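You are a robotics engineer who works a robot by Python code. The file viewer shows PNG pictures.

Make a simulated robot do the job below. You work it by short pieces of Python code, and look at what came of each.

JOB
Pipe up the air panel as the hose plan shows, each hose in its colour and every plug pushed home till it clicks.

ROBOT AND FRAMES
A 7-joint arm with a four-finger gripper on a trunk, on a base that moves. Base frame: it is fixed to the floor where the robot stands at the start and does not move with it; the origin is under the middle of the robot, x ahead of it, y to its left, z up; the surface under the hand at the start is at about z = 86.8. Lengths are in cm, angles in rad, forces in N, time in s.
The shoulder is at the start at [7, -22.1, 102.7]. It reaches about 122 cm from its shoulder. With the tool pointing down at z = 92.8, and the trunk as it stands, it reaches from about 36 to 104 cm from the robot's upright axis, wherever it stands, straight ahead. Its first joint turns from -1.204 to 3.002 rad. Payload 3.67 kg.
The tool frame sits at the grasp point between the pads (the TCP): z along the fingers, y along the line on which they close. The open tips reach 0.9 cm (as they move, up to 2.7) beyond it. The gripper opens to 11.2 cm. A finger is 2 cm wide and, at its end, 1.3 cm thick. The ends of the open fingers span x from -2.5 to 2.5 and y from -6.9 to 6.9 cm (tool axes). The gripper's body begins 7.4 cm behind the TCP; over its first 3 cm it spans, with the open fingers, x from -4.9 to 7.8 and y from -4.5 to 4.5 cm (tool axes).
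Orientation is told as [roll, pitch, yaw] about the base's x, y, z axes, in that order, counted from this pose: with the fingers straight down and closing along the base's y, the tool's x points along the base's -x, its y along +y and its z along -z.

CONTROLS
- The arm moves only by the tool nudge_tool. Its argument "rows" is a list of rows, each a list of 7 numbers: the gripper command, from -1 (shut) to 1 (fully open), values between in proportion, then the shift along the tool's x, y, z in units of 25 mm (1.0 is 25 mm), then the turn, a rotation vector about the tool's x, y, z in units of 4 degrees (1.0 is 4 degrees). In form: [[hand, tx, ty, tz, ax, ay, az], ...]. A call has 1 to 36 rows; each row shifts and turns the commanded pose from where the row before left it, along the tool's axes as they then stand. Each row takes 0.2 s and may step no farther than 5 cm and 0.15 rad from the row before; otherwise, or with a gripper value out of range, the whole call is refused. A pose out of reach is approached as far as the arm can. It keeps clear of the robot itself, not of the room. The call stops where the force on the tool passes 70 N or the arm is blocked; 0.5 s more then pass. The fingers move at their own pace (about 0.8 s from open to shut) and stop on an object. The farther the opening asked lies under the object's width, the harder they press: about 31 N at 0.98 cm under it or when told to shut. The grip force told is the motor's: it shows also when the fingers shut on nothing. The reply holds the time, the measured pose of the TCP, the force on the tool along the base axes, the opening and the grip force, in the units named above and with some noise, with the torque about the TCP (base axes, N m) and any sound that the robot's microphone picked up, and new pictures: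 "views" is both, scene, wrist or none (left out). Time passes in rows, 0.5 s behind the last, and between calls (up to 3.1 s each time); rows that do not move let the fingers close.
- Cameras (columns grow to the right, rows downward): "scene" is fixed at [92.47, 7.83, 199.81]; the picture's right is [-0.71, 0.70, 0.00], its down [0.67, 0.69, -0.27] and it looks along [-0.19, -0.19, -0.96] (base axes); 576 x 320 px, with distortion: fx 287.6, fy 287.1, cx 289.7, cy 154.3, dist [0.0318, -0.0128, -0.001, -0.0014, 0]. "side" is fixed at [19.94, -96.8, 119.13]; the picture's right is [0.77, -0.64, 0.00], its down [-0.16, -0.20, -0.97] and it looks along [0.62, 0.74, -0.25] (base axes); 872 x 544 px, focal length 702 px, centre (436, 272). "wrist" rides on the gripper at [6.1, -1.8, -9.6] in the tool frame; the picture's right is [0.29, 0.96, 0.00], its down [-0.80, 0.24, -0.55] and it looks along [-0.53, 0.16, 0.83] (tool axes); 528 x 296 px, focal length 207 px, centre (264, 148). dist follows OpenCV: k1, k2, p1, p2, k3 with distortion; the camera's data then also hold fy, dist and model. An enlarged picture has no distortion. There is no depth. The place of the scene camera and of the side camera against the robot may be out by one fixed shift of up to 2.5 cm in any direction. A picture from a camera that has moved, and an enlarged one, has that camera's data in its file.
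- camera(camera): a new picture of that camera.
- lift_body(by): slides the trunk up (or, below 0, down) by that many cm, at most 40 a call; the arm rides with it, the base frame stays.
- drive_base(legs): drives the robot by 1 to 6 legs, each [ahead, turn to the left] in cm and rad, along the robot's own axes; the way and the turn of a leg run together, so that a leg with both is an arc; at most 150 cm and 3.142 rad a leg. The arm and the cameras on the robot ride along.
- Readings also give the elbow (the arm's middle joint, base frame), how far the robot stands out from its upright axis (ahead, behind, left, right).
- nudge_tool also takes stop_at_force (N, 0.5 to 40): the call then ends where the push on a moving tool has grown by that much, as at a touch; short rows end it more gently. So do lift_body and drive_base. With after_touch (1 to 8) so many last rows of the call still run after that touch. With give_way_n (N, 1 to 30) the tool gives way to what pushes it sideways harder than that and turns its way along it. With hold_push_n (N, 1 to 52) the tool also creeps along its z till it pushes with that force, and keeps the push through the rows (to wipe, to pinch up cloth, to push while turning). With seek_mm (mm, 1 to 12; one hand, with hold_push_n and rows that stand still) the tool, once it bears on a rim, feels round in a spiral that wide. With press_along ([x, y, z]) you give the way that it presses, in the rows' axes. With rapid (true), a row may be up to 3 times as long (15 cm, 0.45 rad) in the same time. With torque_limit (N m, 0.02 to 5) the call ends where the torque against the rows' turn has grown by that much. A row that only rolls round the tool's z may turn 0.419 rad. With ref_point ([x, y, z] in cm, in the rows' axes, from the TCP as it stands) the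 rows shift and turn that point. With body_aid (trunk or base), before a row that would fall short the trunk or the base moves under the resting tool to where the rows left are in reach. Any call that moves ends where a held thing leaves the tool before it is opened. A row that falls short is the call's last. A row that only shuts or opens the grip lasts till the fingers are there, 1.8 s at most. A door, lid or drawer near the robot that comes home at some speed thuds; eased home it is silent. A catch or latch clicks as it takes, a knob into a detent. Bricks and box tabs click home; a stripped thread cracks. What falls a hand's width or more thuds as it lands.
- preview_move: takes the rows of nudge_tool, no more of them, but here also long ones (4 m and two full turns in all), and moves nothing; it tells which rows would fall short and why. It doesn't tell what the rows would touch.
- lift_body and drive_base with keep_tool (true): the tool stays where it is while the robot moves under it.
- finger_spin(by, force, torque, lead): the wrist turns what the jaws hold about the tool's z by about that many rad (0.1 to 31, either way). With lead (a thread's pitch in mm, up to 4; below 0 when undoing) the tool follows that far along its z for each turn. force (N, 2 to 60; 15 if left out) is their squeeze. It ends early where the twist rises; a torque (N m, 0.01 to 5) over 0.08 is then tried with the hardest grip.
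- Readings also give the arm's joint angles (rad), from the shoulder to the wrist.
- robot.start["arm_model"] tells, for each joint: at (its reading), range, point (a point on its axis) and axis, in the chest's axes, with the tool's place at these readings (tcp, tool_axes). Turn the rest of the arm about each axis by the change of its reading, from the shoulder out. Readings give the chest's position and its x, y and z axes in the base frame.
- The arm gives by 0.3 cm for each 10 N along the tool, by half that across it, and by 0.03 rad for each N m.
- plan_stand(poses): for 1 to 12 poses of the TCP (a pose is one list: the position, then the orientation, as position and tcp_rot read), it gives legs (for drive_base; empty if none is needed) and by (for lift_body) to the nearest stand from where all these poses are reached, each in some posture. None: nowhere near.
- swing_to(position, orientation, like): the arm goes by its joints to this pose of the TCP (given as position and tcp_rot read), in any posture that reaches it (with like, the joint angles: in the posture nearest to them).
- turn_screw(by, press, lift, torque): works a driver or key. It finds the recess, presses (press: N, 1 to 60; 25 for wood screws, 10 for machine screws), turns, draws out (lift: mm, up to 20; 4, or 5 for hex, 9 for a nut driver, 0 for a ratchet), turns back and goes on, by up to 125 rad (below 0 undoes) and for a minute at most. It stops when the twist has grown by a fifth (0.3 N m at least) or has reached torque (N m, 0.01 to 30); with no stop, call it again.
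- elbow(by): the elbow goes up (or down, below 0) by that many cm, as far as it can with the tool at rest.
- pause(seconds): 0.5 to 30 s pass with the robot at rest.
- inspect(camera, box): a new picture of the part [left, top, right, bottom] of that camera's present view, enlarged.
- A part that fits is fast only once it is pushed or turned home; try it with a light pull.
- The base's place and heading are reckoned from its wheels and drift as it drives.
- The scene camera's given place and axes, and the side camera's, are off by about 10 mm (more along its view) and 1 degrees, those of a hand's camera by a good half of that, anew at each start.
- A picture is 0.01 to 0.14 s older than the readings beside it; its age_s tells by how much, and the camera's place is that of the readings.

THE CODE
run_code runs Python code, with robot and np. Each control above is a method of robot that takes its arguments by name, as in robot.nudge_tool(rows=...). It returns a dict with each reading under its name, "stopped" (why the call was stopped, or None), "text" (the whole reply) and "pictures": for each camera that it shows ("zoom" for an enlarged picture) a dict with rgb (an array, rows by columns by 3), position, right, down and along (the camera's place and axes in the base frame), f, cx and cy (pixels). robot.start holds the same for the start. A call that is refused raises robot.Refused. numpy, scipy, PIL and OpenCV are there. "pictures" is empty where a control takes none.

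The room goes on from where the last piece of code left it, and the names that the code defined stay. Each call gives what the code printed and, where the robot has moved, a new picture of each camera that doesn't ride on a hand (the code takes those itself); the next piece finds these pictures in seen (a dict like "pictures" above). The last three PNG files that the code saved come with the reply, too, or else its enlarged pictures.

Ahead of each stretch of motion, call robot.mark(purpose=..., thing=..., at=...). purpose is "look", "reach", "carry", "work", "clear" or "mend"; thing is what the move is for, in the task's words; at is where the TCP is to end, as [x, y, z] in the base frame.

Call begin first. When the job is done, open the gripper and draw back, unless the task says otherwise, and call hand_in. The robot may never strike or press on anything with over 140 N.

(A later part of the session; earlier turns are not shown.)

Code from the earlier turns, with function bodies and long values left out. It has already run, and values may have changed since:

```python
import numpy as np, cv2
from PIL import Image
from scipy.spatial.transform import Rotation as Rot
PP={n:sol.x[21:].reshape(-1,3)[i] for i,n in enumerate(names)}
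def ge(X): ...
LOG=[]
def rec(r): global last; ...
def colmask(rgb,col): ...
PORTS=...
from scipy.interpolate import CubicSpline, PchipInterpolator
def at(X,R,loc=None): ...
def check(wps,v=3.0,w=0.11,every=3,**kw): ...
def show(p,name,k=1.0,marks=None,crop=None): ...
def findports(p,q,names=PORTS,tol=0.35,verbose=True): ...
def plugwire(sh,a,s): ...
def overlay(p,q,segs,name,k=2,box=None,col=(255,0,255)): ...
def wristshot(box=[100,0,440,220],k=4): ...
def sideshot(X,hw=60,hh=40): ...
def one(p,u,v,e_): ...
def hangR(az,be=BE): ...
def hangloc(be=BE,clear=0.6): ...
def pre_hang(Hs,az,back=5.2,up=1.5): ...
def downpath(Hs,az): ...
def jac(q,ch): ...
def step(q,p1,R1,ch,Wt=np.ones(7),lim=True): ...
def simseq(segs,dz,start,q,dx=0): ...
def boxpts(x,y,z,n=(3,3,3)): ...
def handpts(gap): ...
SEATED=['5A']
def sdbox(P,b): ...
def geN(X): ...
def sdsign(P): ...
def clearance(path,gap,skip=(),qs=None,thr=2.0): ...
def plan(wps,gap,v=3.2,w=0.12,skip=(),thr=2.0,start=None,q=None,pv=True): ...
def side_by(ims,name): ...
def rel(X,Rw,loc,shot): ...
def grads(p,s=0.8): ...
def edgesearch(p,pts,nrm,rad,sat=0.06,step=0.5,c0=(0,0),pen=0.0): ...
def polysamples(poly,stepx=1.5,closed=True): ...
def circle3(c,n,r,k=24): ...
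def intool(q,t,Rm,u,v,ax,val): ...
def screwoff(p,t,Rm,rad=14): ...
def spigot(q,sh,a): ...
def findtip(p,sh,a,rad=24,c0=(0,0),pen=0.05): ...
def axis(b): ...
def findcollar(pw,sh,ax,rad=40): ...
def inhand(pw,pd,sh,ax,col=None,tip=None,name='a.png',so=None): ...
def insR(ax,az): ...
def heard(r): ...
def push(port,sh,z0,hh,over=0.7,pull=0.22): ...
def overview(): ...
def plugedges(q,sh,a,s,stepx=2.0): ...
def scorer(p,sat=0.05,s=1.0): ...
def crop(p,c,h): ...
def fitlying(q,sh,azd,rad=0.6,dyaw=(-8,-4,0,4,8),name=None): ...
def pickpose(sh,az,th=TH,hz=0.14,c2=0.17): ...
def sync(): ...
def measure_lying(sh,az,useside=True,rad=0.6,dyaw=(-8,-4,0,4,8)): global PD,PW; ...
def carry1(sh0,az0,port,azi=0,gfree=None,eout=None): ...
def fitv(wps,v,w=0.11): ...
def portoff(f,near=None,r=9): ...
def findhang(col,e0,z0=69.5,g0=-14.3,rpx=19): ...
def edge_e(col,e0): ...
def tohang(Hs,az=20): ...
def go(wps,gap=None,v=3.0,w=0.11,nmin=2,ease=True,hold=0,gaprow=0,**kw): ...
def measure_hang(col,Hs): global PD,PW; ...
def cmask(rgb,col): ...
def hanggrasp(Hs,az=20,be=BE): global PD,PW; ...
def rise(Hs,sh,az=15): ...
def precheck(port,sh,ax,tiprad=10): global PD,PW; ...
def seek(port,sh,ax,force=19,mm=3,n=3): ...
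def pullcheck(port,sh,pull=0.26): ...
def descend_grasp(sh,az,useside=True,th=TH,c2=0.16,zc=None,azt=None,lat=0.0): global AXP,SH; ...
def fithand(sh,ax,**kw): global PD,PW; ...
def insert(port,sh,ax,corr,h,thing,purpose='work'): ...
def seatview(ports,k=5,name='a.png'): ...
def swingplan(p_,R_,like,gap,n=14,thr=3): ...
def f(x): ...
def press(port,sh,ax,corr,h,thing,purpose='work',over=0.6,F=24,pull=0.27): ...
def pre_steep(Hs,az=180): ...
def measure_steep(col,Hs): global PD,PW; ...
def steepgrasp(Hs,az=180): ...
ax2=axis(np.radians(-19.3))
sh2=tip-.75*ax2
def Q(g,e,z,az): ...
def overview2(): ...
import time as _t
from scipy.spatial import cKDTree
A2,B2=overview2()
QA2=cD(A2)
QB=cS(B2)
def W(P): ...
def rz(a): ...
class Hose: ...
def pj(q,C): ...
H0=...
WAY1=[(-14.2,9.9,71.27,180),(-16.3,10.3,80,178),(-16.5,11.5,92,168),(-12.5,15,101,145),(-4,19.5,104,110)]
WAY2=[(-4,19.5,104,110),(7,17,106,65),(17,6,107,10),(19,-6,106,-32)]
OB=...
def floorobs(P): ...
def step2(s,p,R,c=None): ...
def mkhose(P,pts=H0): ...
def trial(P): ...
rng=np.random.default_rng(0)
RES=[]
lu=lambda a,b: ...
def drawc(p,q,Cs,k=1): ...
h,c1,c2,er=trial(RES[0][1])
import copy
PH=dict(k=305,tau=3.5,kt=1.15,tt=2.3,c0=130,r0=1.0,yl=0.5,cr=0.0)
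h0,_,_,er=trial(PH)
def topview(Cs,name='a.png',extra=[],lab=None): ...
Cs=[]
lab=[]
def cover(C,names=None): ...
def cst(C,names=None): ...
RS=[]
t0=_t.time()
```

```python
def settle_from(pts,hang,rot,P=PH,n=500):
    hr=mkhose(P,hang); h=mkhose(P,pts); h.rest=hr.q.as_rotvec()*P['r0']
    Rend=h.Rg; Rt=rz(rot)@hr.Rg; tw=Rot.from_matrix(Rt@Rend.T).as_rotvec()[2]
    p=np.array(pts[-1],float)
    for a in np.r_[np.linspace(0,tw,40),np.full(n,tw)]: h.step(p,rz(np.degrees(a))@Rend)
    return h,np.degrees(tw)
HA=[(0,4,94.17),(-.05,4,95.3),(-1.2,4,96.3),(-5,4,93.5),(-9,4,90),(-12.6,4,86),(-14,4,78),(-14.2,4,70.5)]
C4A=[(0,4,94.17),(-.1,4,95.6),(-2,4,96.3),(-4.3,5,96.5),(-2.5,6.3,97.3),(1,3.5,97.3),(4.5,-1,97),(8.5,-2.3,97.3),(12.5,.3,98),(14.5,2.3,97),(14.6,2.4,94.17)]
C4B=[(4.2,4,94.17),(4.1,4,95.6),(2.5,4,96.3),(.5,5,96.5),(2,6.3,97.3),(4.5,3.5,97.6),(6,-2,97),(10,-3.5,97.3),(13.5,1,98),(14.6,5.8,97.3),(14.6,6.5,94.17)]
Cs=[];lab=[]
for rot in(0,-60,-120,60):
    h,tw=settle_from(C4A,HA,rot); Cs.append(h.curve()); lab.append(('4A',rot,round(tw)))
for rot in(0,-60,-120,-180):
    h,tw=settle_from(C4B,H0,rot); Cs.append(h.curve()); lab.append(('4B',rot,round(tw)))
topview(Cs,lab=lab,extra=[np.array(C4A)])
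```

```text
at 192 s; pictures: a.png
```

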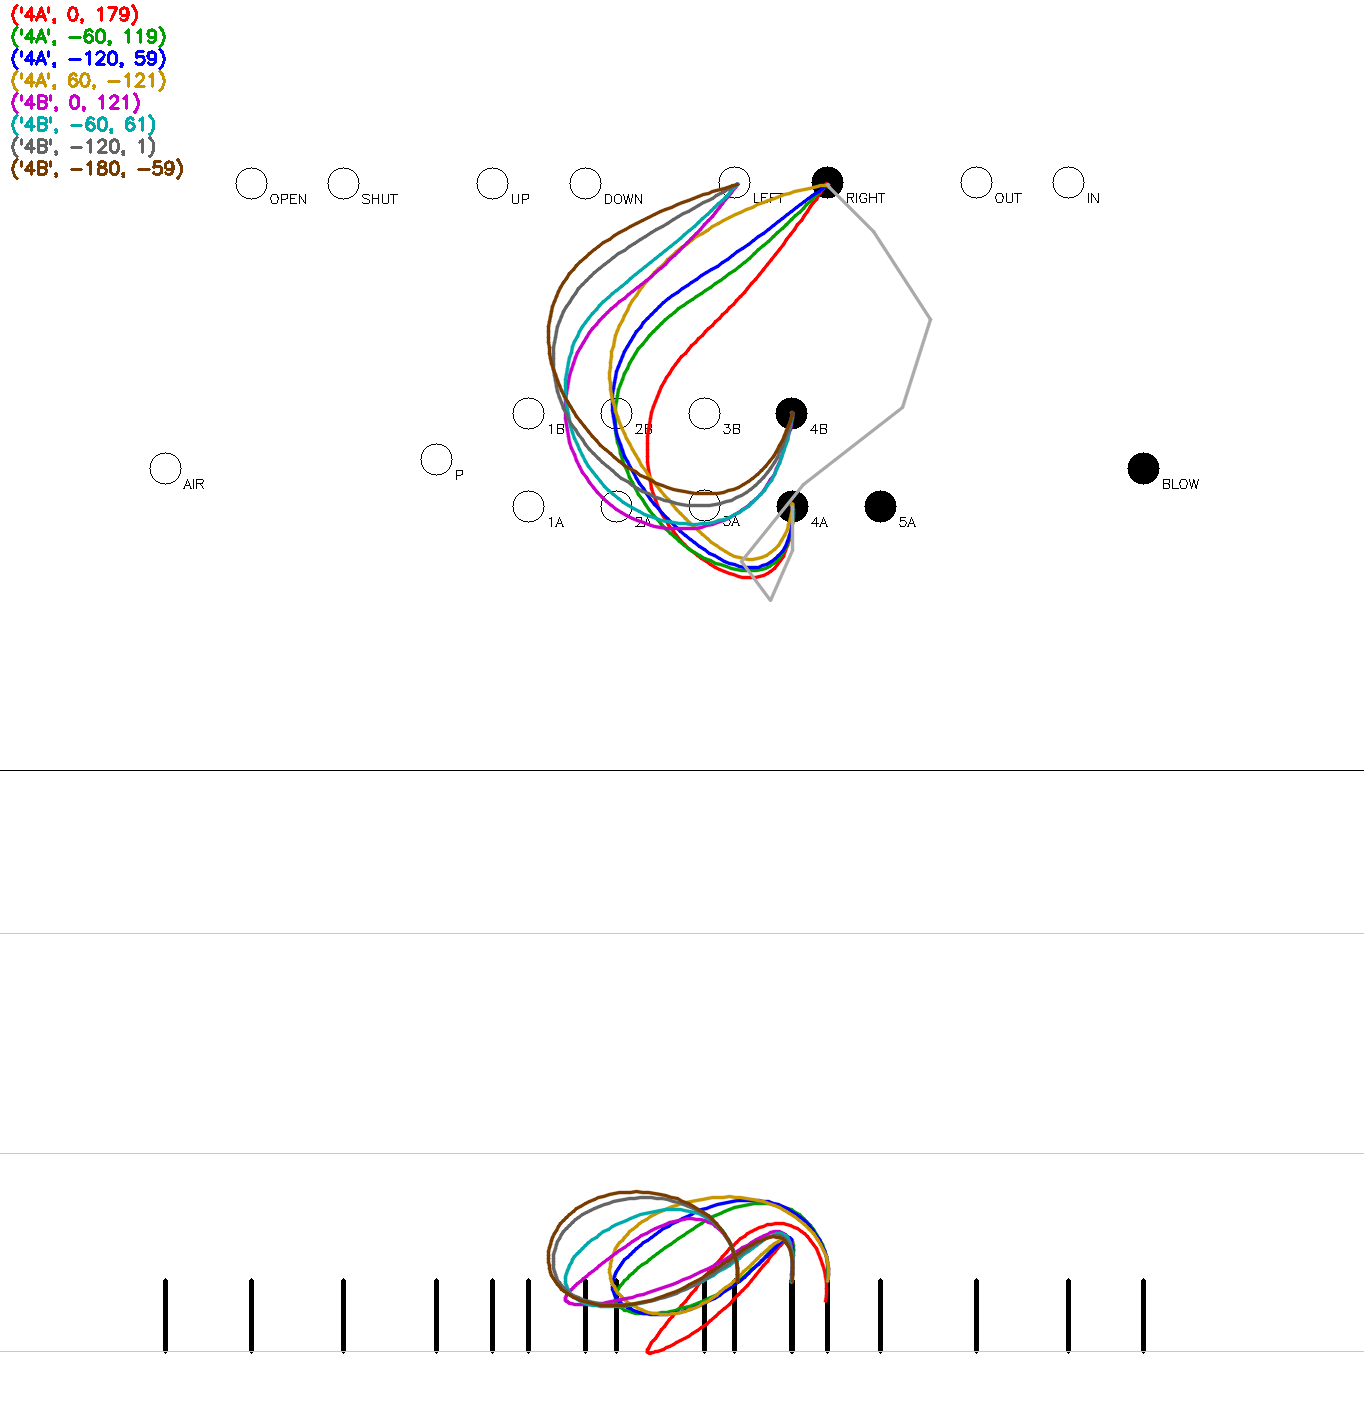

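```python
Cs=[];lab=[]
for frac in(1.0,0.5):
  for az in(-30,10,50,80):
    h=copy.deepcopy(h0); h.rest=h.rest*(1-frac)+frac*h.q.as_rotvec()
    Cs.append(h.run([(19,-6,106,-32),(17,-3,101.5,(az-32)/2),(15.5,4,100,az),(14.6,6.5,96,az),(14.6,6.5,91.05,az)],settle=150)); lab.append((frac,az))
topview(Cs,lab=lab)
print(len(LOG),type(LOG[0]),list(LOG[0].keys()) if isinstance(LOG[0],dict) else LOG[0])
```

```text
73 <class 'dict'> ['stopped', 'text', 'time_s', 'position', 'tcp_rot', 'ft_force', 'wrist_torque', 'finger_gap', 'gripper_force', 'joint angles', 'elbow', 'trunk travel left (down, up)', 'robot x, y, heading', 'stands out', 'chest position', 'chest axes']
at 192 s; pictures: a.png
```

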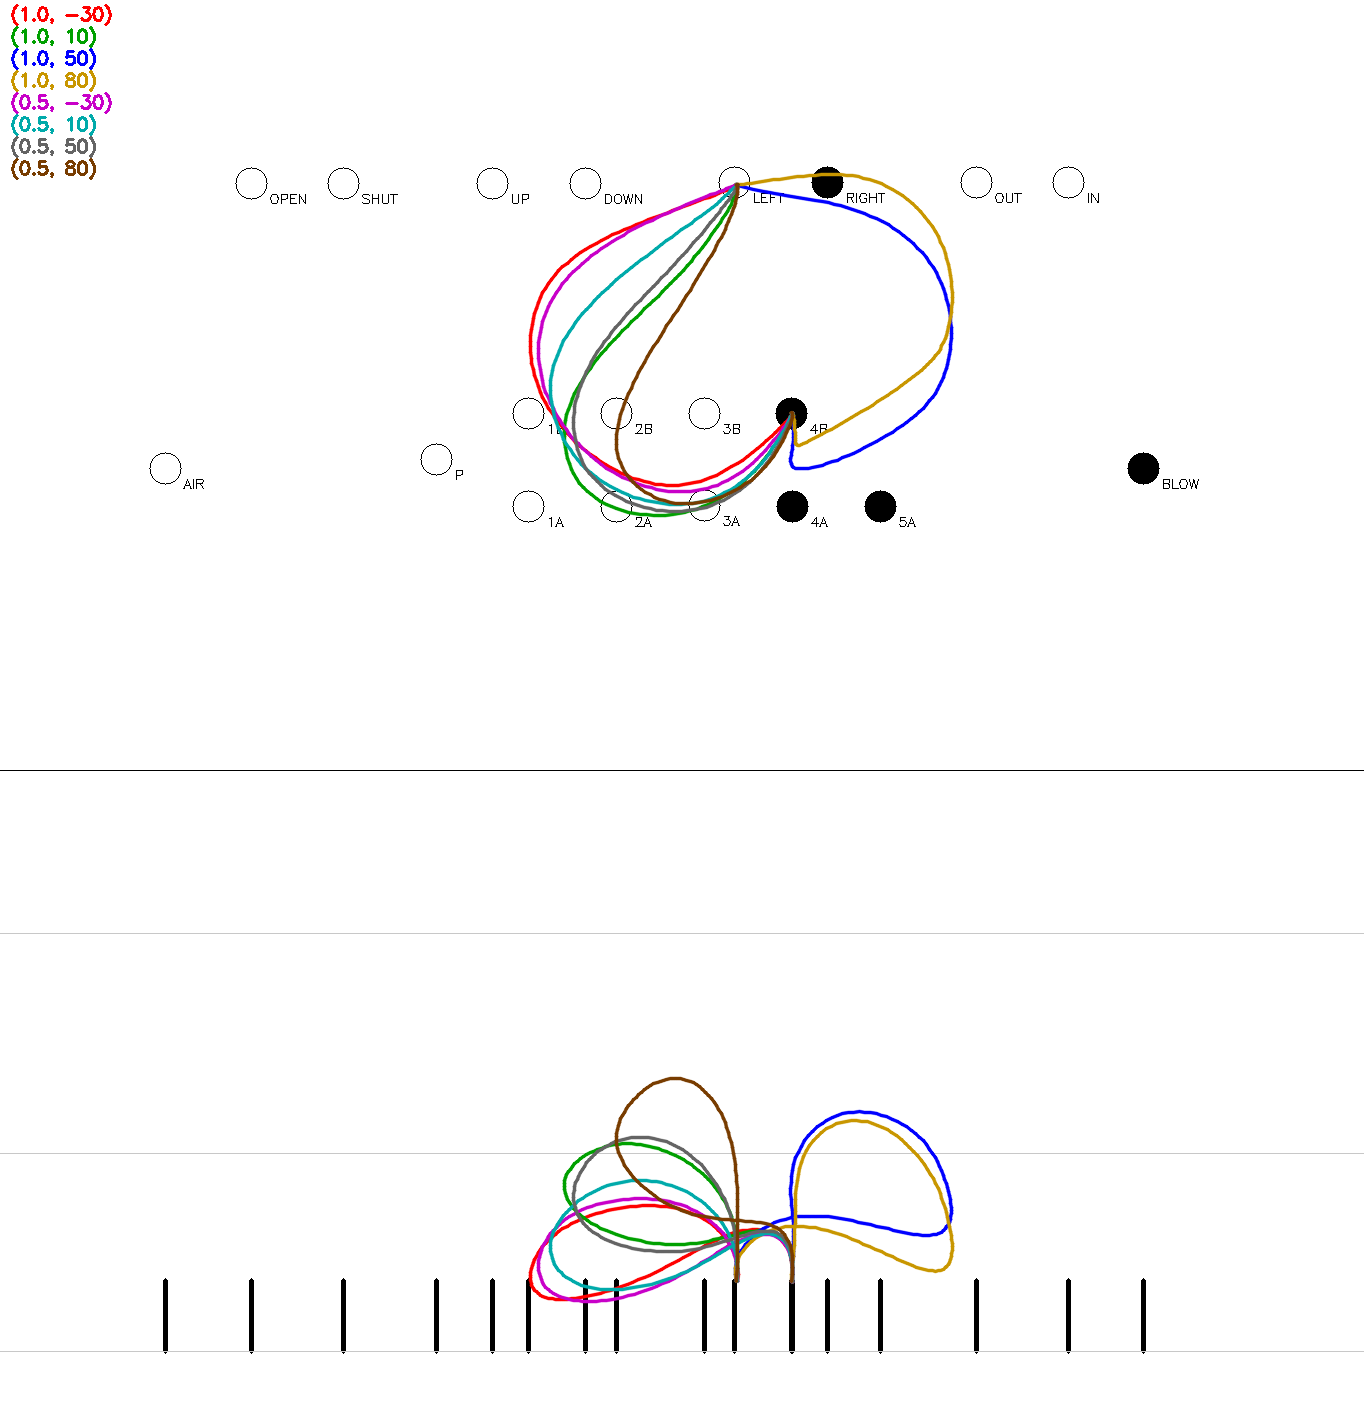

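```python
r=rec(robot.pause(seconds=6)); A3,B3=overview2()
im=A2['rgb'].copy(); m2=colmask(A2['rgb'],'r'); m3=colmask(A3['rgb'],'r'); im=(im*.5).astype(np.uint8); im[m2]=(255,0,0); im[m3&~m2]=(0,255,0); im[m3&m2]=(255,255,0)
Image.fromarray(im).save('a.png')
s_,a_=fithand(sh2,ax2)
```

```text
in hand [-1.33 -0.02  4.03] angle -14.5 screw [0. 5.] [0.84 1.   0.64] cost 1.04
at 198 s; pictures: scene, side, b.png, a.png, c.png
```

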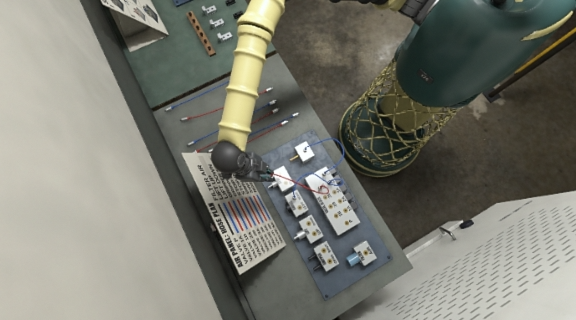

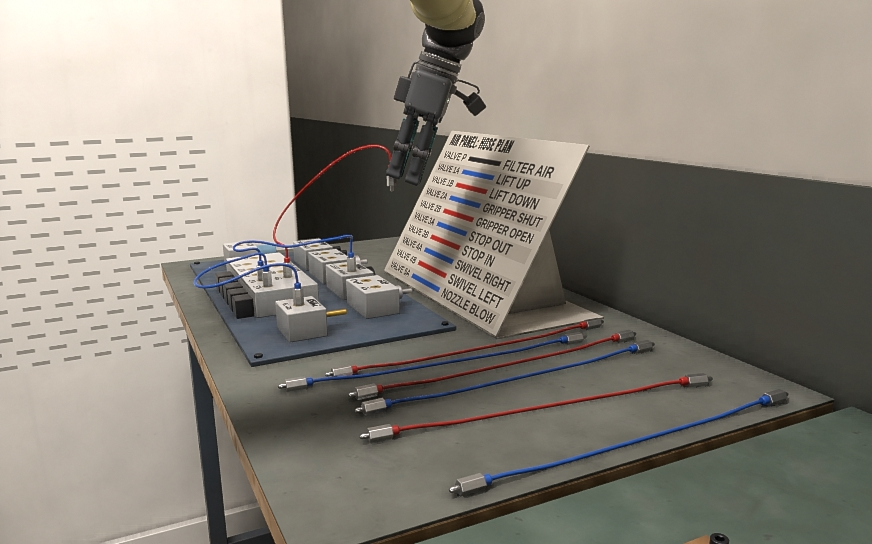

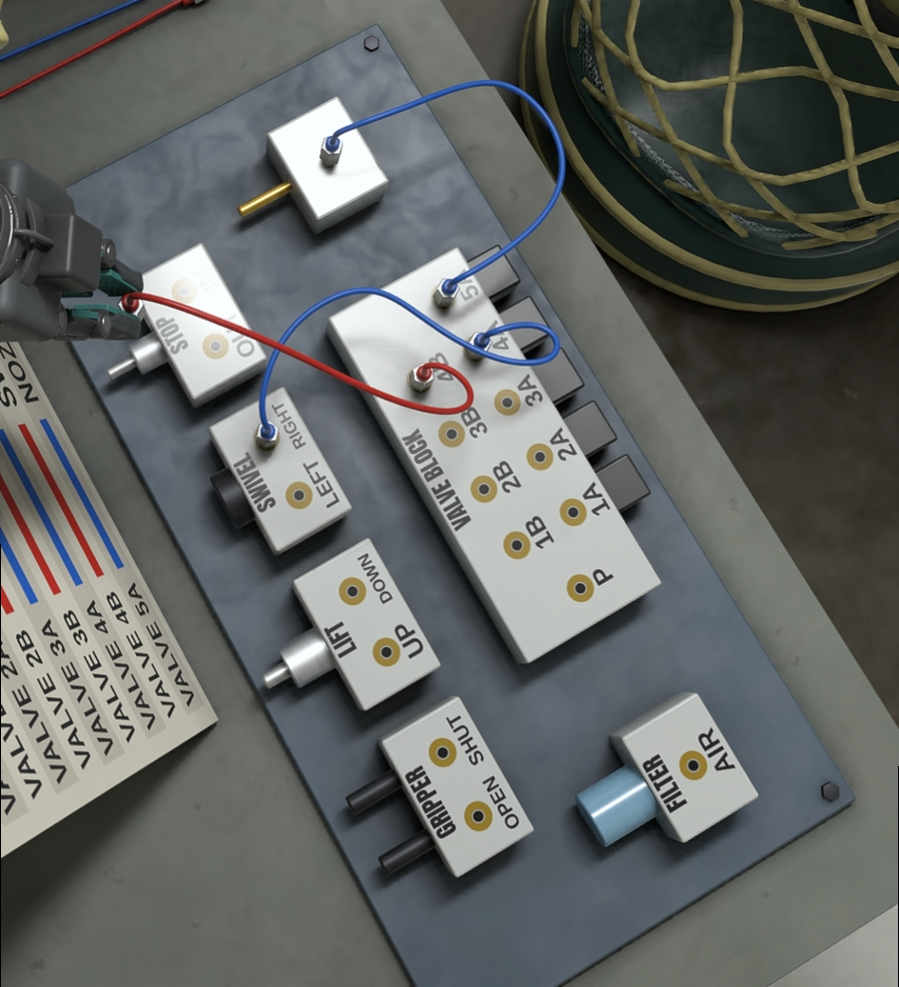

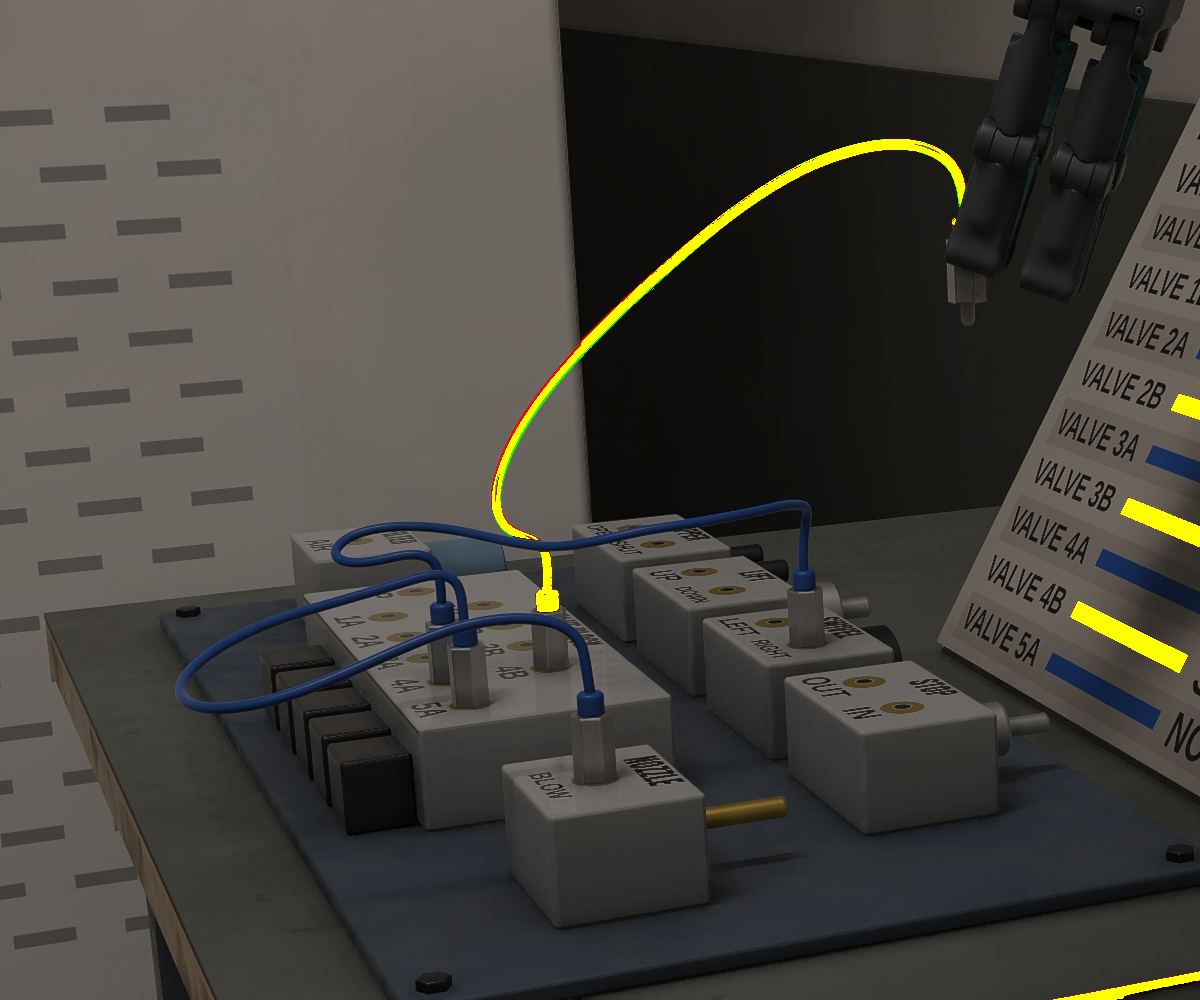

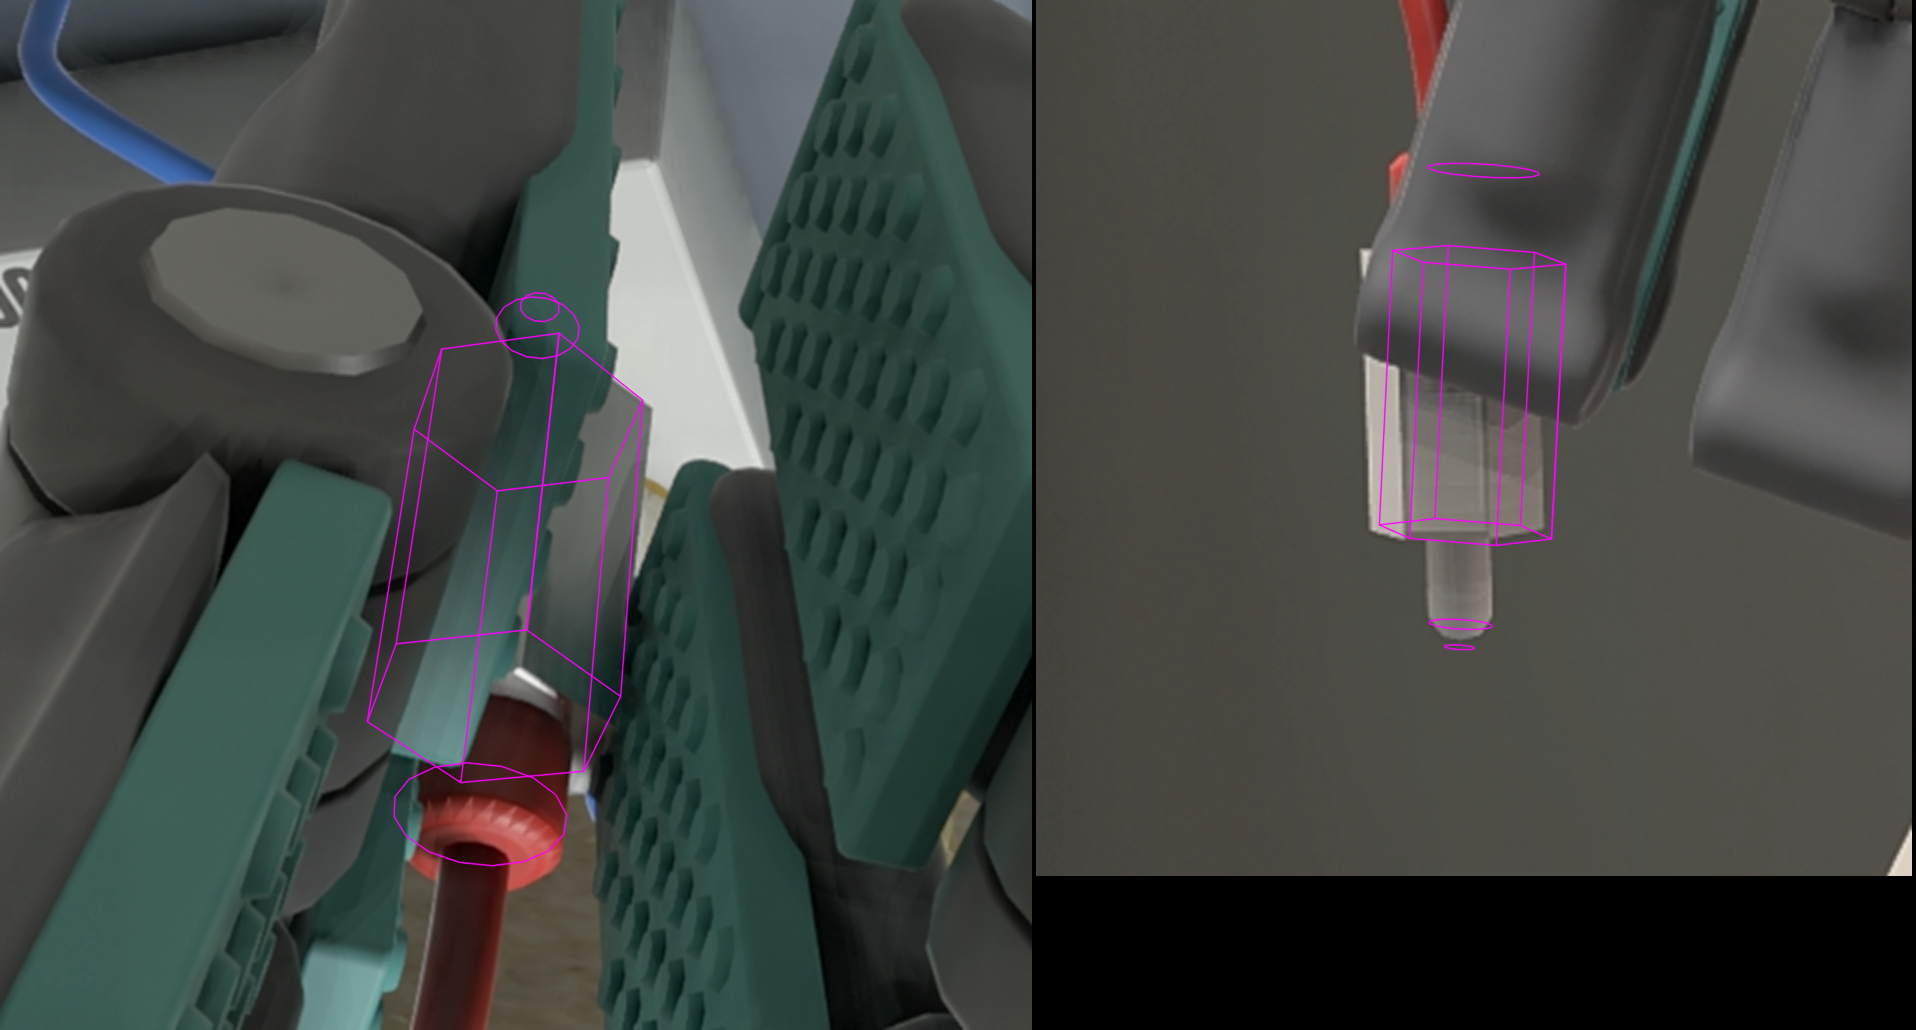

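```python
sh2=np.array([-1.37,0.01,4.06]); ax2=axis(np.radians(-19))
wps=[Q(17,-3.5,102.5,20),Q(15.5,2.5,101,72),Q(14.6,6.3,97.5,82),at(PP['LEFT']+[0,0,2],insR(ax2,82),sh2)]
plan(wps,1.35,v=2.0,w=0.125)
robot.mark(purpose='carry',thing='red hose, second plug to SWIVEL LEFT',at=wps[-1][0].tolist())
r=go(wps,v=2.0,w=0.125)
A4,B4=overview2()
```

```text
22 rows; end q [ 1.85  0.08  0.98  1.21  1.99  1.5  -0.22] margin 0.36 j 5 err 0.0 step 0.1 min|q6| 1.35 elb [ 58. -23. 134.]
   near: {}
    every row is in reach
{'stopped': None, 'ft_force': [0.5, -0.6, 0.1], 'finger_gap': 1.32, 'joint angles': [1.845, 0.079, 0.988, 1.208, 1.979, 1.504, -0.216]} 
    rows 22 at [15.04  9.23 96.49] err [0.   0.02 0.05] [-0.006, -0.004, -0.003]
at 203 s; pictures: scene, side, a.png, b.png
```

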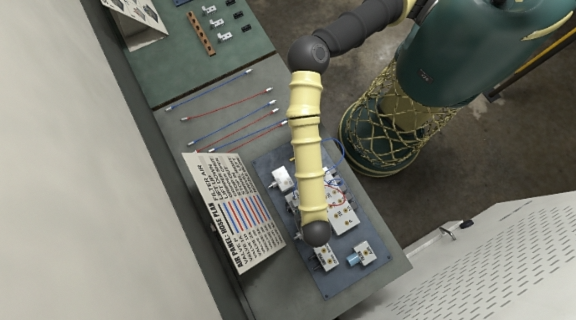

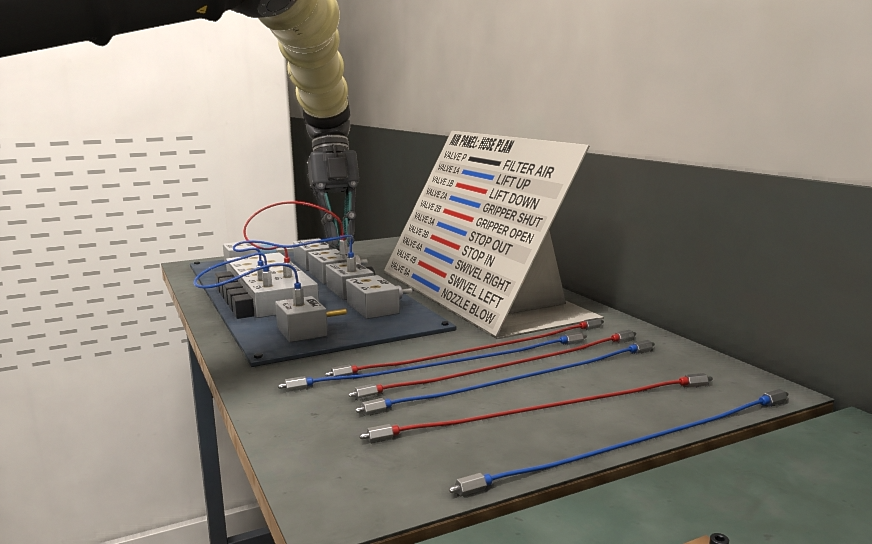

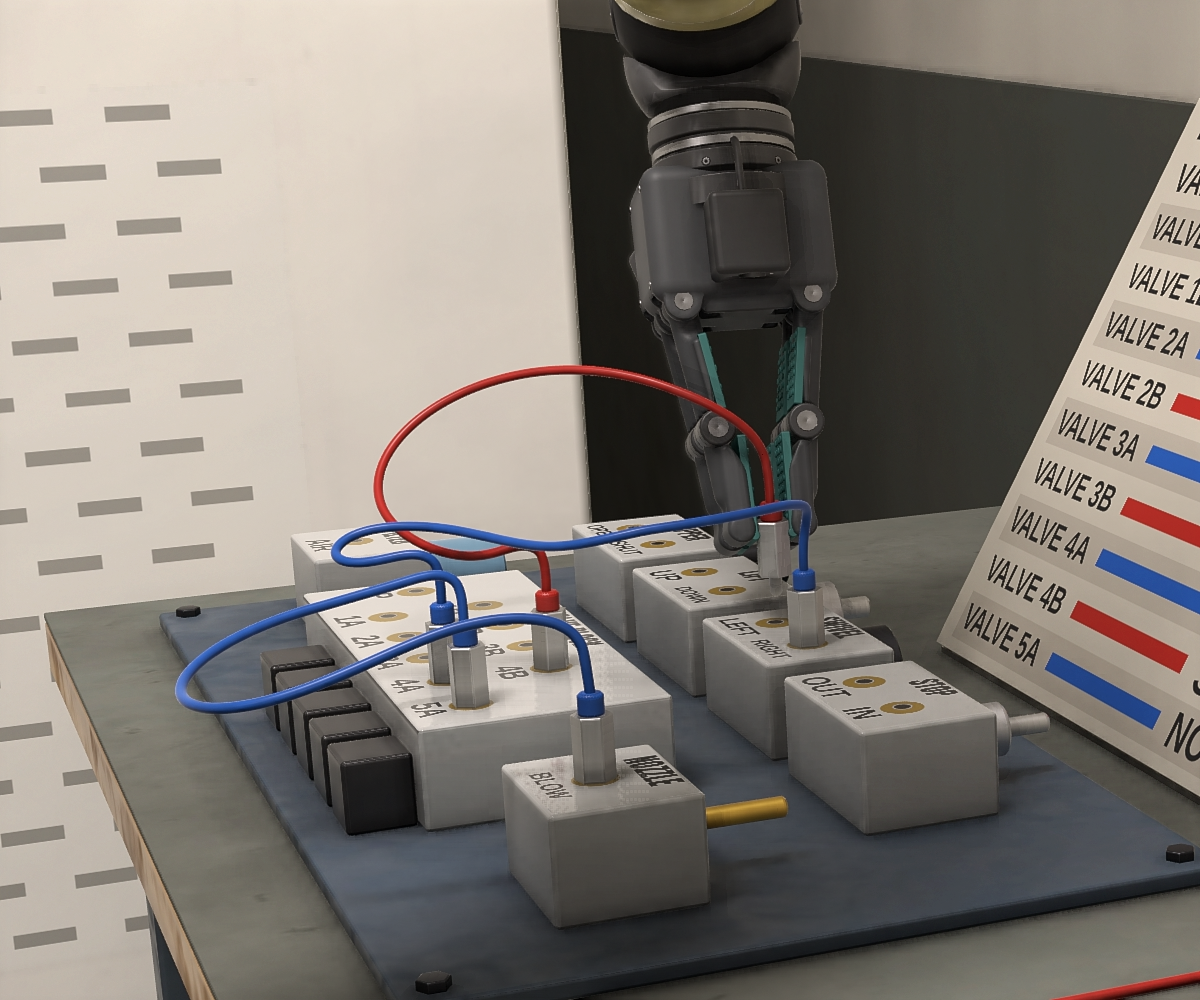

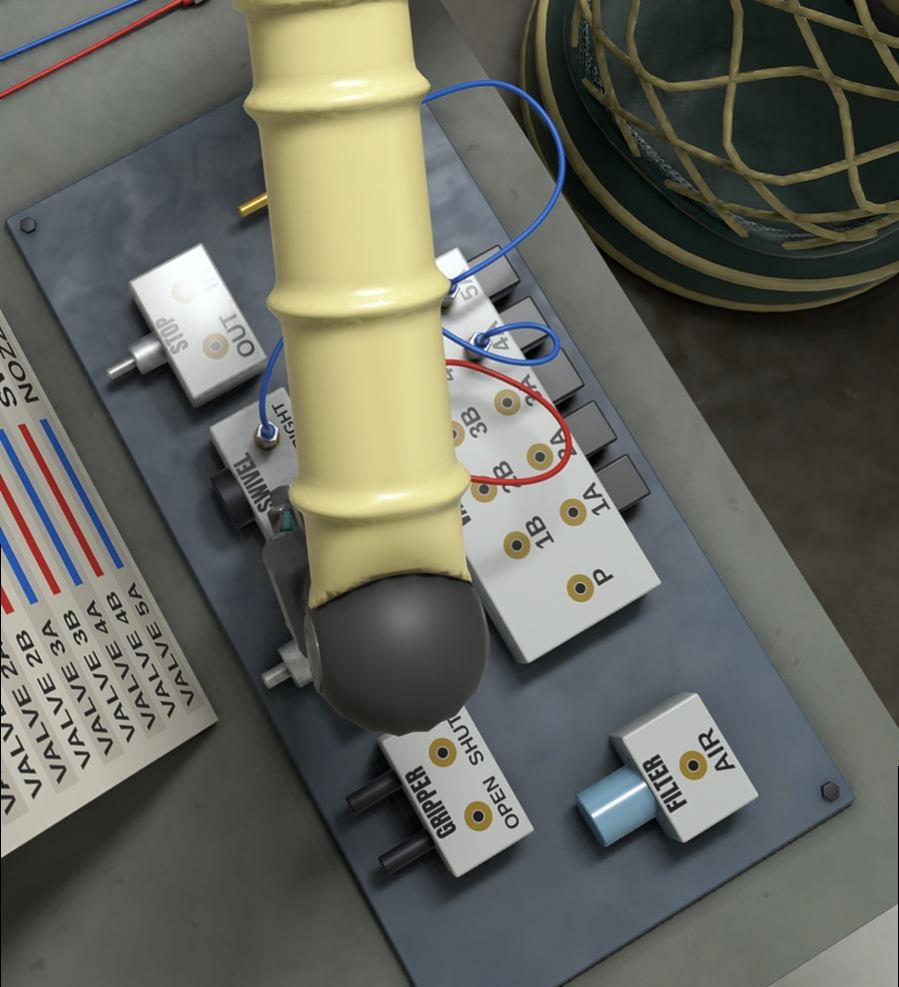

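```python
WAY3=[(19,-6,106,-32),(17,-3.5,102.5,20),(15.5,2.5,101,72),(14.6,6.3,97.5,82),(14.6,6.5,93.05,82)]
OB3=[(QA2,[(546,590),(541,556),(522,547),(475,556),(430,547),(390,518),(378,485),(395,440),(440,402),(510,376),(580,370),(660,384),(725,412),(760,452),(769,495)]),(QB,[(447,361),(480,367),(520,387),(558,415),(569,440),(555,470),(520,483),(472,480)])]
def run_t(h,way,T,az0=180,sub=3):
    # with creep per unit time: h.crt per s
    way=np.array(way,float); d=np.r_[0,np.cumsum(np.maximum(np.linalg.norm(np.diff(way[:,:3],axis=0),axis=1),np.abs(np.diff(way[:,3]))/3)+1e-3)]
    f=PchipInterpolator(d,way); n=int(d[-1]*sub)+2; h.cr=1-np.exp(-h.crt*T/n)
    for w in f(np.linspace(0,d[-1],n)): h.step(w[:3]+[0,0,3.12],rz(w[3]-az0)@h.Rg)
def wait_t(h,w,T,az0=180,n=30):
    h.cr=1-np.exp(-h.crt*T/n)
    for i in range(n): h.step(np.array(w[:3])+[0,0,3.12],rz(w[3]-az0)@h.Rg)
    return h.curve()
def err(q,pts,C): return cKDTree(pj(q,C)).query(np.array(pts))[0].mean()/(q['f']/((W(C[60])-q['position'])@q['along']))
def trial3(P):
    P=dict(P); P['cr']=0; h=mkhose(P); h.crt=P['crt']
    run_t(h,WAY1,3.6); c1=wait_t(h,WAY1[-1],0.6); run_t(h,WAY2,4.4); c2=wait_t(h,WAY2[-1],0.6); c2b=wait_t(h,WAY2[-1],6); run_t(h,WAY3,4.4); c3=wait_t(h,WAY3[-1],0.6)
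    er=[err(q,pts,C) for (q,pts),C in zip(OB+OB3,(c1,c1,c2,c2,c3,c3))]+[np.linalg.norm(c2-c2b,axis=1).mean()]
    return h,(c1,c2,c3),np.array(er)
R3=[]; t0=_t.time()
while _t.time()-t0<45:
    P=dict(k=lu(150,3000),tau=lu(1,30),kt=lu(.3,2),tt=lu(.5,4),c0=lu(100,300),r0=rng.uniform(.6,1),yl=lu(.01,.8),crt=lu(.02,5))
    try: R3.append((trial3(P)[2],P))
    except Exception as ex: pass
def refine(R3,T,f=trial3):
    t0=_t.time()
    while _t.time()-t0<T:
        R3.sort(key=lambda a:a[0].mean()); P=dict(R3[rng.integers(0,6)][1])
        for k in P:
            if rng.random()<.6: P[k]=float(np.clip(P[k]+rng.normal()*.1,0,1)) if k=='r0' else P[k]*np.exp(rng.normal()*.3)
        try: R3.append((f(P)[2],P))
        except Exception as ex: pass
    R3.sort(key=lambda a:a[0].mean()); print(len(R3))
    for er,P in R3[:8]: print(er.round(2),{k:round(float(v),3) for k,v in P.items()})
refine(R3,65)
```

```text
301
[0.64 0.29 0.3  0.39 0.41 0.51 0.34] {'k': 378.123, 'tau': 2.433, 'kt': 0.79, 'tt': 1.276, 'c0': 34.44, 'r0': 0.87, 'yl': 0.18, 'crt': 0.14}
[0.77 0.29 0.42 0.46 0.43 0.42 0.23] {'k': 378.123, 'tau': 2.433, 'kt': 0.602, 'tt': 1.276, 'c0': 27.364, 'r0': 0.803, 'yl': 0.126, 'crt': 0.093}
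[0.72 0.3  0.39 0.5  0.47 0.43 0.24] {'k': 396.803, 'tau': 2.77, 'kt': 0.602, 'tt': 1.276, 'c0': 27.364, 'r0': 0.864, 'yl': 0.126, 'crt': 0.093}
[0.67 0.3  0.32 0.55 0.45 0.45 0.36] {'k': 378.123, 'tau': 3.164, 'kt': 0.707, 'tt': 1.237, 'c0': 32.929, 'r0': 0.868, 'yl': 0.177, 'crt': 0.149}
[0.87 0.21 0.4  0.22 0.54 0.63 0.23] {'k': 387.406, 'tau': 5.637, 'kt': 0.991, 'tt': 0.431, 'c0': 65.748, 'r0': 0.925, 'yl': 0.292, 'crt': 0.19}
[0.61 0.31 0.34 0.52 0.56 0.56 0.27] {'k': 378.123, 'tau': 2.433, 'kt': 0.707, 'tt': 1.656, 'c0': 29.823, 'r0': 0.885, 'yl': 0.177, 'crt': 0.112}
[0.78 0.29 0.4  0.53 0.45 0.48 0.24] {'k': 378.123, 'tau': 2.726, 'kt': 0.584, 'tt': 1.215, 'c0': 39.674, 'r0': 0.803, 'yl': 0.144, 'crt': 0.101}
[0.77 0.27 0.52 0.28 0.56 0.57 0.2 ] {'k': 331.317, 'tau': 2.726, 'kt': 0.768, 'tt': 1.215, 'c0': 41.895, 'r0': 0.745, 'yl': 0.173, 'crt': 0.093}
at 203 s; pictures: none, as the robot has not moved
```

```python
PM=[R3[0][1],R3[1][1],R3[4][1]]; HN=[trial3(P)[0] for P in PM]
def finish(h,way,waits):
    h=copy.deepcopy(h)
    for a,b,T in zip(way[:-1],way[1:],waits):
        run_t(h,[a,b],max(np.linalg.norm(np.subtract(a[:3],b[:3]))/12,abs(a[3]-b[3])/35)+.3); 
        if T>0: wait_t(h,b,T,n=25)
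    return wait_t(h,way[-1],15,n=60)
cur=(14.6,6.5,93.05,82)
Cs=[];lab=[]
for az in(82,110,135,160):
    Cs.append(finish(HN[0],[cur,(14.6,6.5,93.05,az),(14.6,6.5,91.05,az)],[1,0])); lab.append(az)
RS=[]; t0=_t.time()
while _t.time()-t0<80:
    az=rng.uniform(20,120); w1=(rng.uniform(0,24),rng.uniform(-20,6),rng.uniform(100,114),rng.uniform(0,140)); w2=(14.6,5,100.5,az); T=rng.choice([1,5,10,15])
    if np.linalg.norm(np.array(w1[:3])-[4.2,4,91])>27: continue
    way=[cur,(14.6,6.5,100.5,82),w1,w2,(14.6,6.5,96,az),(14.6,6.5,91.05,az)]
    C=finish(HN[0],way,[0,T,0,0,0]); RS.append((cst(C),way,T,C))
RS.sort(key=lambda a:a[0]); print(len(RS))
for c,way,T,C in RS[:14]: print(round(c,1),np.round(way[2],0).tolist(),round(way[-1][3]),T)
topview(Cs+[a[3] for a in RS[:4]],lab=lab+[round(a[1][-1][3]) for a in RS[:4]])
```

```text
401
0 [12.0, -13.0, 106.0, 63.0] 81 15
0 [3.0, -3.0, 112.0, 109.0] 80 15
0 [4.0, -8.0, 112.0, 55.0] 92 15
0 [6.0, -11.0, 108.0, 90.0] 90 5
0 [7.0, -5.0, 109.0, 100.0] 95 10
0 [1.0, -7.0, 101.0, 117.0] 83 10
0 [11.0, -9.0, 111.0, 98.0] 74 10
0 [11.0, -12.0, 111.0, 16.0] 87 15
0 [2.0, 0.0, 107.0, 140.0] 108 15
0 [10.0, -9.0, 114.0, 21.0] 96 15
0 [15.0, -12.0, 106.0, 80.0] 73 15
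0 [13.0, -7.0, 114.0, 115.0] 74 10
0 [4.0, -15.0, 105.0, 14.0] 87 15
0 [6.0, -9.0, 108.0, 45.0] 116 10
at 203 s; pictures: a.png
```

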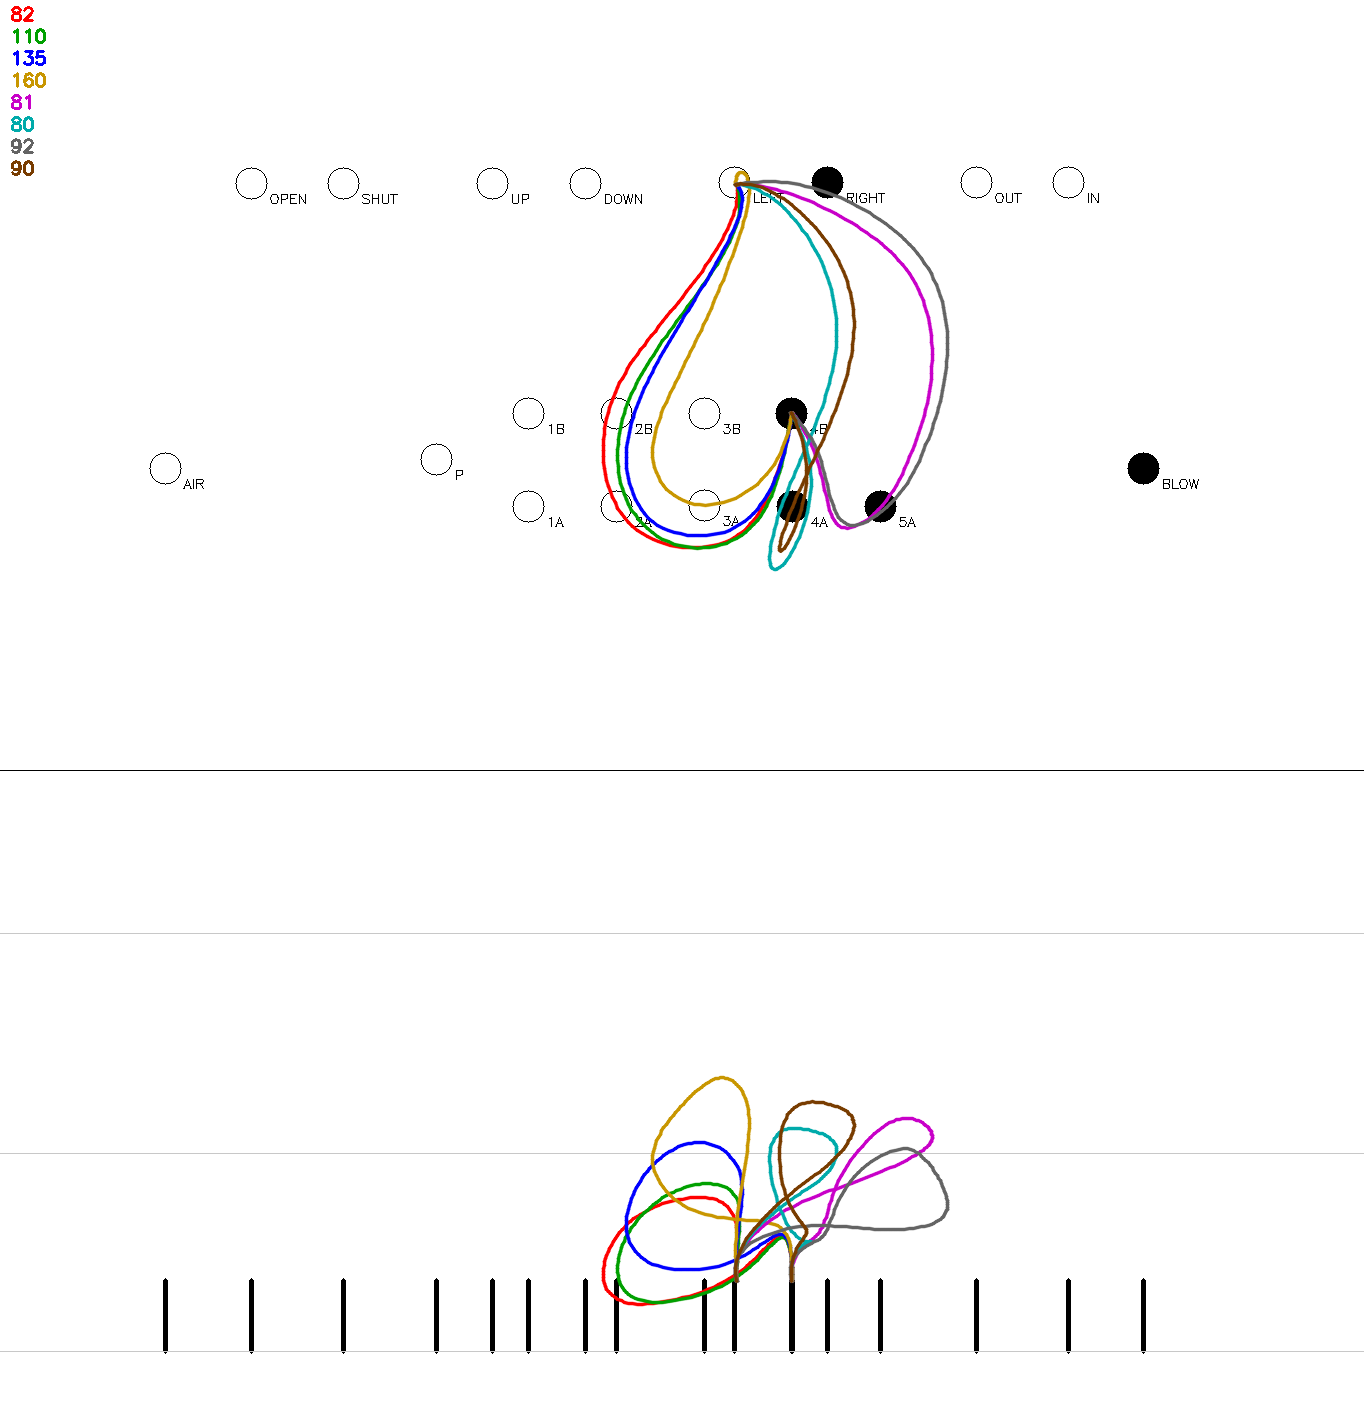

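```python
RS=[]
for w1 in [(7,-11,108),(4,-13,106),(2,-10,108),(9,-13,106),(4,-8,112),(2,-14,103),(6,-16,103)]:
  for az1 in (60,82):
    for T in (10,20):
        way=[cur,(14.4,6.3,100.5,82),w1+(az1,),(14.6,5,100.5,82),(14.6,6.5,96,82),(14.6,6.5,91.05,82)]
        Cs=[finish(h,way,[0,T,0,0,0]) for h in HN]
        RS.append((w1,az1,T,Cs)); print(w1,az1,T,[round(min(cover(C).values()),1) for C in Cs],[round(C[:,1].mean(),1) for C in Cs],[round(C[:,2].max()) for C in Cs])
```

```text
(7, -11, 108) 60 10 [0.7, 1.6, 1.1] [np.float64(5.9), np.float64(7.1), np.float64(7.3)] [99, 98, 98]
(7, -11, 108) 60 20 [3.9, 3.9, 0.4] [np.float64(-0.0), np.float64(-0.3), np.float64(6.2)] [98, 98, 100]
(7, -11, 108) 82 10 [4.0, 1.4, 1.6] [np.float64(1.3), np.float64(6.8), np.float64(6.8)] [101, 98, 98]
(7, -11, 108) 82 20 [2.8, 3.1, 3.9] [np.float64(-0.7), np.float64(-0.7), np.float64(0.4)] [97, 97, 103]
(4, -13, 106) 60 10 [4.0, 1.4, 1.5] [np.float64(3.2), np.float64(6.8), np.float64(6.8)] [101, 98, 98]
(4, -13, 106) 60 20 [3.4, 3.7, 3.9] [np.float64(-0.5), np.float64(-0.5), np.float64(1.3)] [96, 97, 103]
(4, -13, 106) 82 10 [3.9, 1.0, 0.3] [np.float64(0.3), np.float64(6.5), np.float64(5.9)] [99, 98, 101]
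(4, -13, 106) 82 20 [2.7, 3.2, 3.4] [np.float64(-0.7), np.float64(-0.6), np.float64(-0.5)] [97, 97, 100]
(2, -10, 108) 60 10 [0.4, 1.4, 1.5] [np.float64(5.6), np.float64(6.9), np.float64(6.9)] [98, 97, 98]
(2, -10, 108) 60 20 [3.9, 3.9, 0.8] [np.float64(0.1), np.float64(-0.2), np.float64(5.2)] [98, 97, 102]
(2, -10, 108) 82 10 [3.9, 1.0, 0.8] [np.float64(1.6), np.float64(6.6), np.float64(6.5)] [101, 98, 98]
(2, -10, 108) 82 20 [3.3, 3.4, 3.9] [np.float64(-0.5), np.float64(-0.5), np.float64(1.0)] [96, 97, 103]
(9, -13, 106) 60 10 [0.3, 1.6, 0.9] [np.float64(5.5), np.float64(7.1), np.float64(7.5)] [101, 98, 98]
(9, -13, 106) 60 20 [3.3, 3.6, 2.6] [np.float64(-0.4), np.float64(-0.4), np.float64(4.7)] [98, 98, 104]
(9, -13, 106) 82 10 [4.0, 1.5, 1.7] [np.float64(0.8), np.float64(6.8), np.float64(6.9)] [101, 98, 98]
(9, -13, 106) 82 20 [2.3, 2.8, 3.6] [np.float64(-0.8), np.float64(-0.8), np.float64(-0.2)] [97, 97, 101]
(4, -8, 112) 60 10 [0.6, 1.6, 1.5] [np.float64(5.9), np.float64(7.0), np.float64(7.0)] [97, 97, 97]
(4, -8, 112) 60 20 [3.9, 3.9, 0.4] [np.float64(0.4), np.float64(-0.3), np.float64(5.9)] [99, 97, 101]
(4, -8, 112) 82 10 [4.0, 1.2, 1.1] [np.float64(2.0), np.float64(6.7), np.float64(6.7)] [101, 97, 97]
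(4, -8, 112) 82 20 [3.2, 3.2, 4.0] [np.float64(-0.5), np.float64(-0.6), np.float64(1.8)] [97, 97, 104]
(2, -14, 103) 60 10 [4.0, 1.3, 1.1] [np.float64(2.6), np.float64(6.7), np.float64(6.6)] [101, 98, 99]
(2, -14, 103) 60 20 [3.5, 3.8, 3.9] [np.float64(-0.4), np.float64(-0.5), np.float64(0.8)] [96, 97, 102]
(2, -14, 103) 82 10 [3.9, 0.9, 3.6] [np.float64(0.2), np.float64(6.4), np.float64(4.0)] [98, 98, 103]
(2, -14, 103) 82 20 [3.1, 3.3, 3.4] [np.float64(-0.6), np.float64(-0.6), np.float64(-0.6)] [96, 97, 99]
(6, -16, 103) 60 10 [4.0, 1.3, 1.7] [np.float64(1.5), np.float64(6.7), np.float64(6.8)] [101, 98, 99]
(6, -16, 103) 60 20 [2.8, 3.3, 3.9] [np.float64(-0.7), np.float64(-0.7), np.float64(0.2)] [97, 97, 102]
(6, -16, 103) 82 10 [3.8, 1.1, 0.6] [np.float64(-0.2), np.float64(6.5), np.float64(6.1)] [98, 98, 100]
(6, -16, 103) 82 20 [2.5, 3.0, 2.8] [np.float64(-0.8), np.float64(-0.7), np.float64(-1.0)] [97, 97, 98]
at 203 s; pictures: none, as the robot has not moved
```

```python
wps=[Q(14.4,6.3,100.5,82),Q(10,-2,104.5,82),Q(3,-13,105,82)]
plan(wps,1.35,v=2.6)
robot.mark(purpose='mend',thing='red hose: lay its loop to the right, off the free ports',at=wps[-1][0].tolist())
r=go(wps,v=2.6)
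r=rec(robot.pause(seconds=20)); print(r['mean force'] if 'mean force' in r else r['ft_force'])
A5,B5=overview2()
Cs=[]
for h in HN:
    run_t(h,[cur,(14.4,6.3,100.5,82),(10,-2,104.5,82),(3,-13,105,82)],2.6); Cs.append(wait_t(h,(3,-13,105,82),21,n=60))
side_by([drawc(A5,QA2,list(zip(Cs,[(0,200,0),(255,255,0),(0,255,255)])),.8),drawc(B5,QB,list(zip(Cs,[(0,200,0),(255,255,0),(0,255,255)])),.8)],'c.png')
```

```text
14 rows; end q [ 2.15  0.49  0.98  1.85  1.99  1.51 -0.06] margin 0.43 j 6 err 0.0 step 0.09 min|q6| 1.51 elb [ 48. -44. 146.]
   near: {}
    every row is in reach
{'stopped': None, 'ft_force': [-0.6, 0.3, -0.1], 'finger_gap': 1.32, 'joint angles': [2.147, 0.485, 0.977, 1.847, 1.984, 1.515, -0.058]} 
    rows 14 at [  3.39 -10.31 108.41] err [0.06 0.09 0.02] [-0.004, -0.003, -0.003]
[-0.02, 0.12, -0.16]
at 226 s; pictures: scene, side, a.png, b.png, c.png
```

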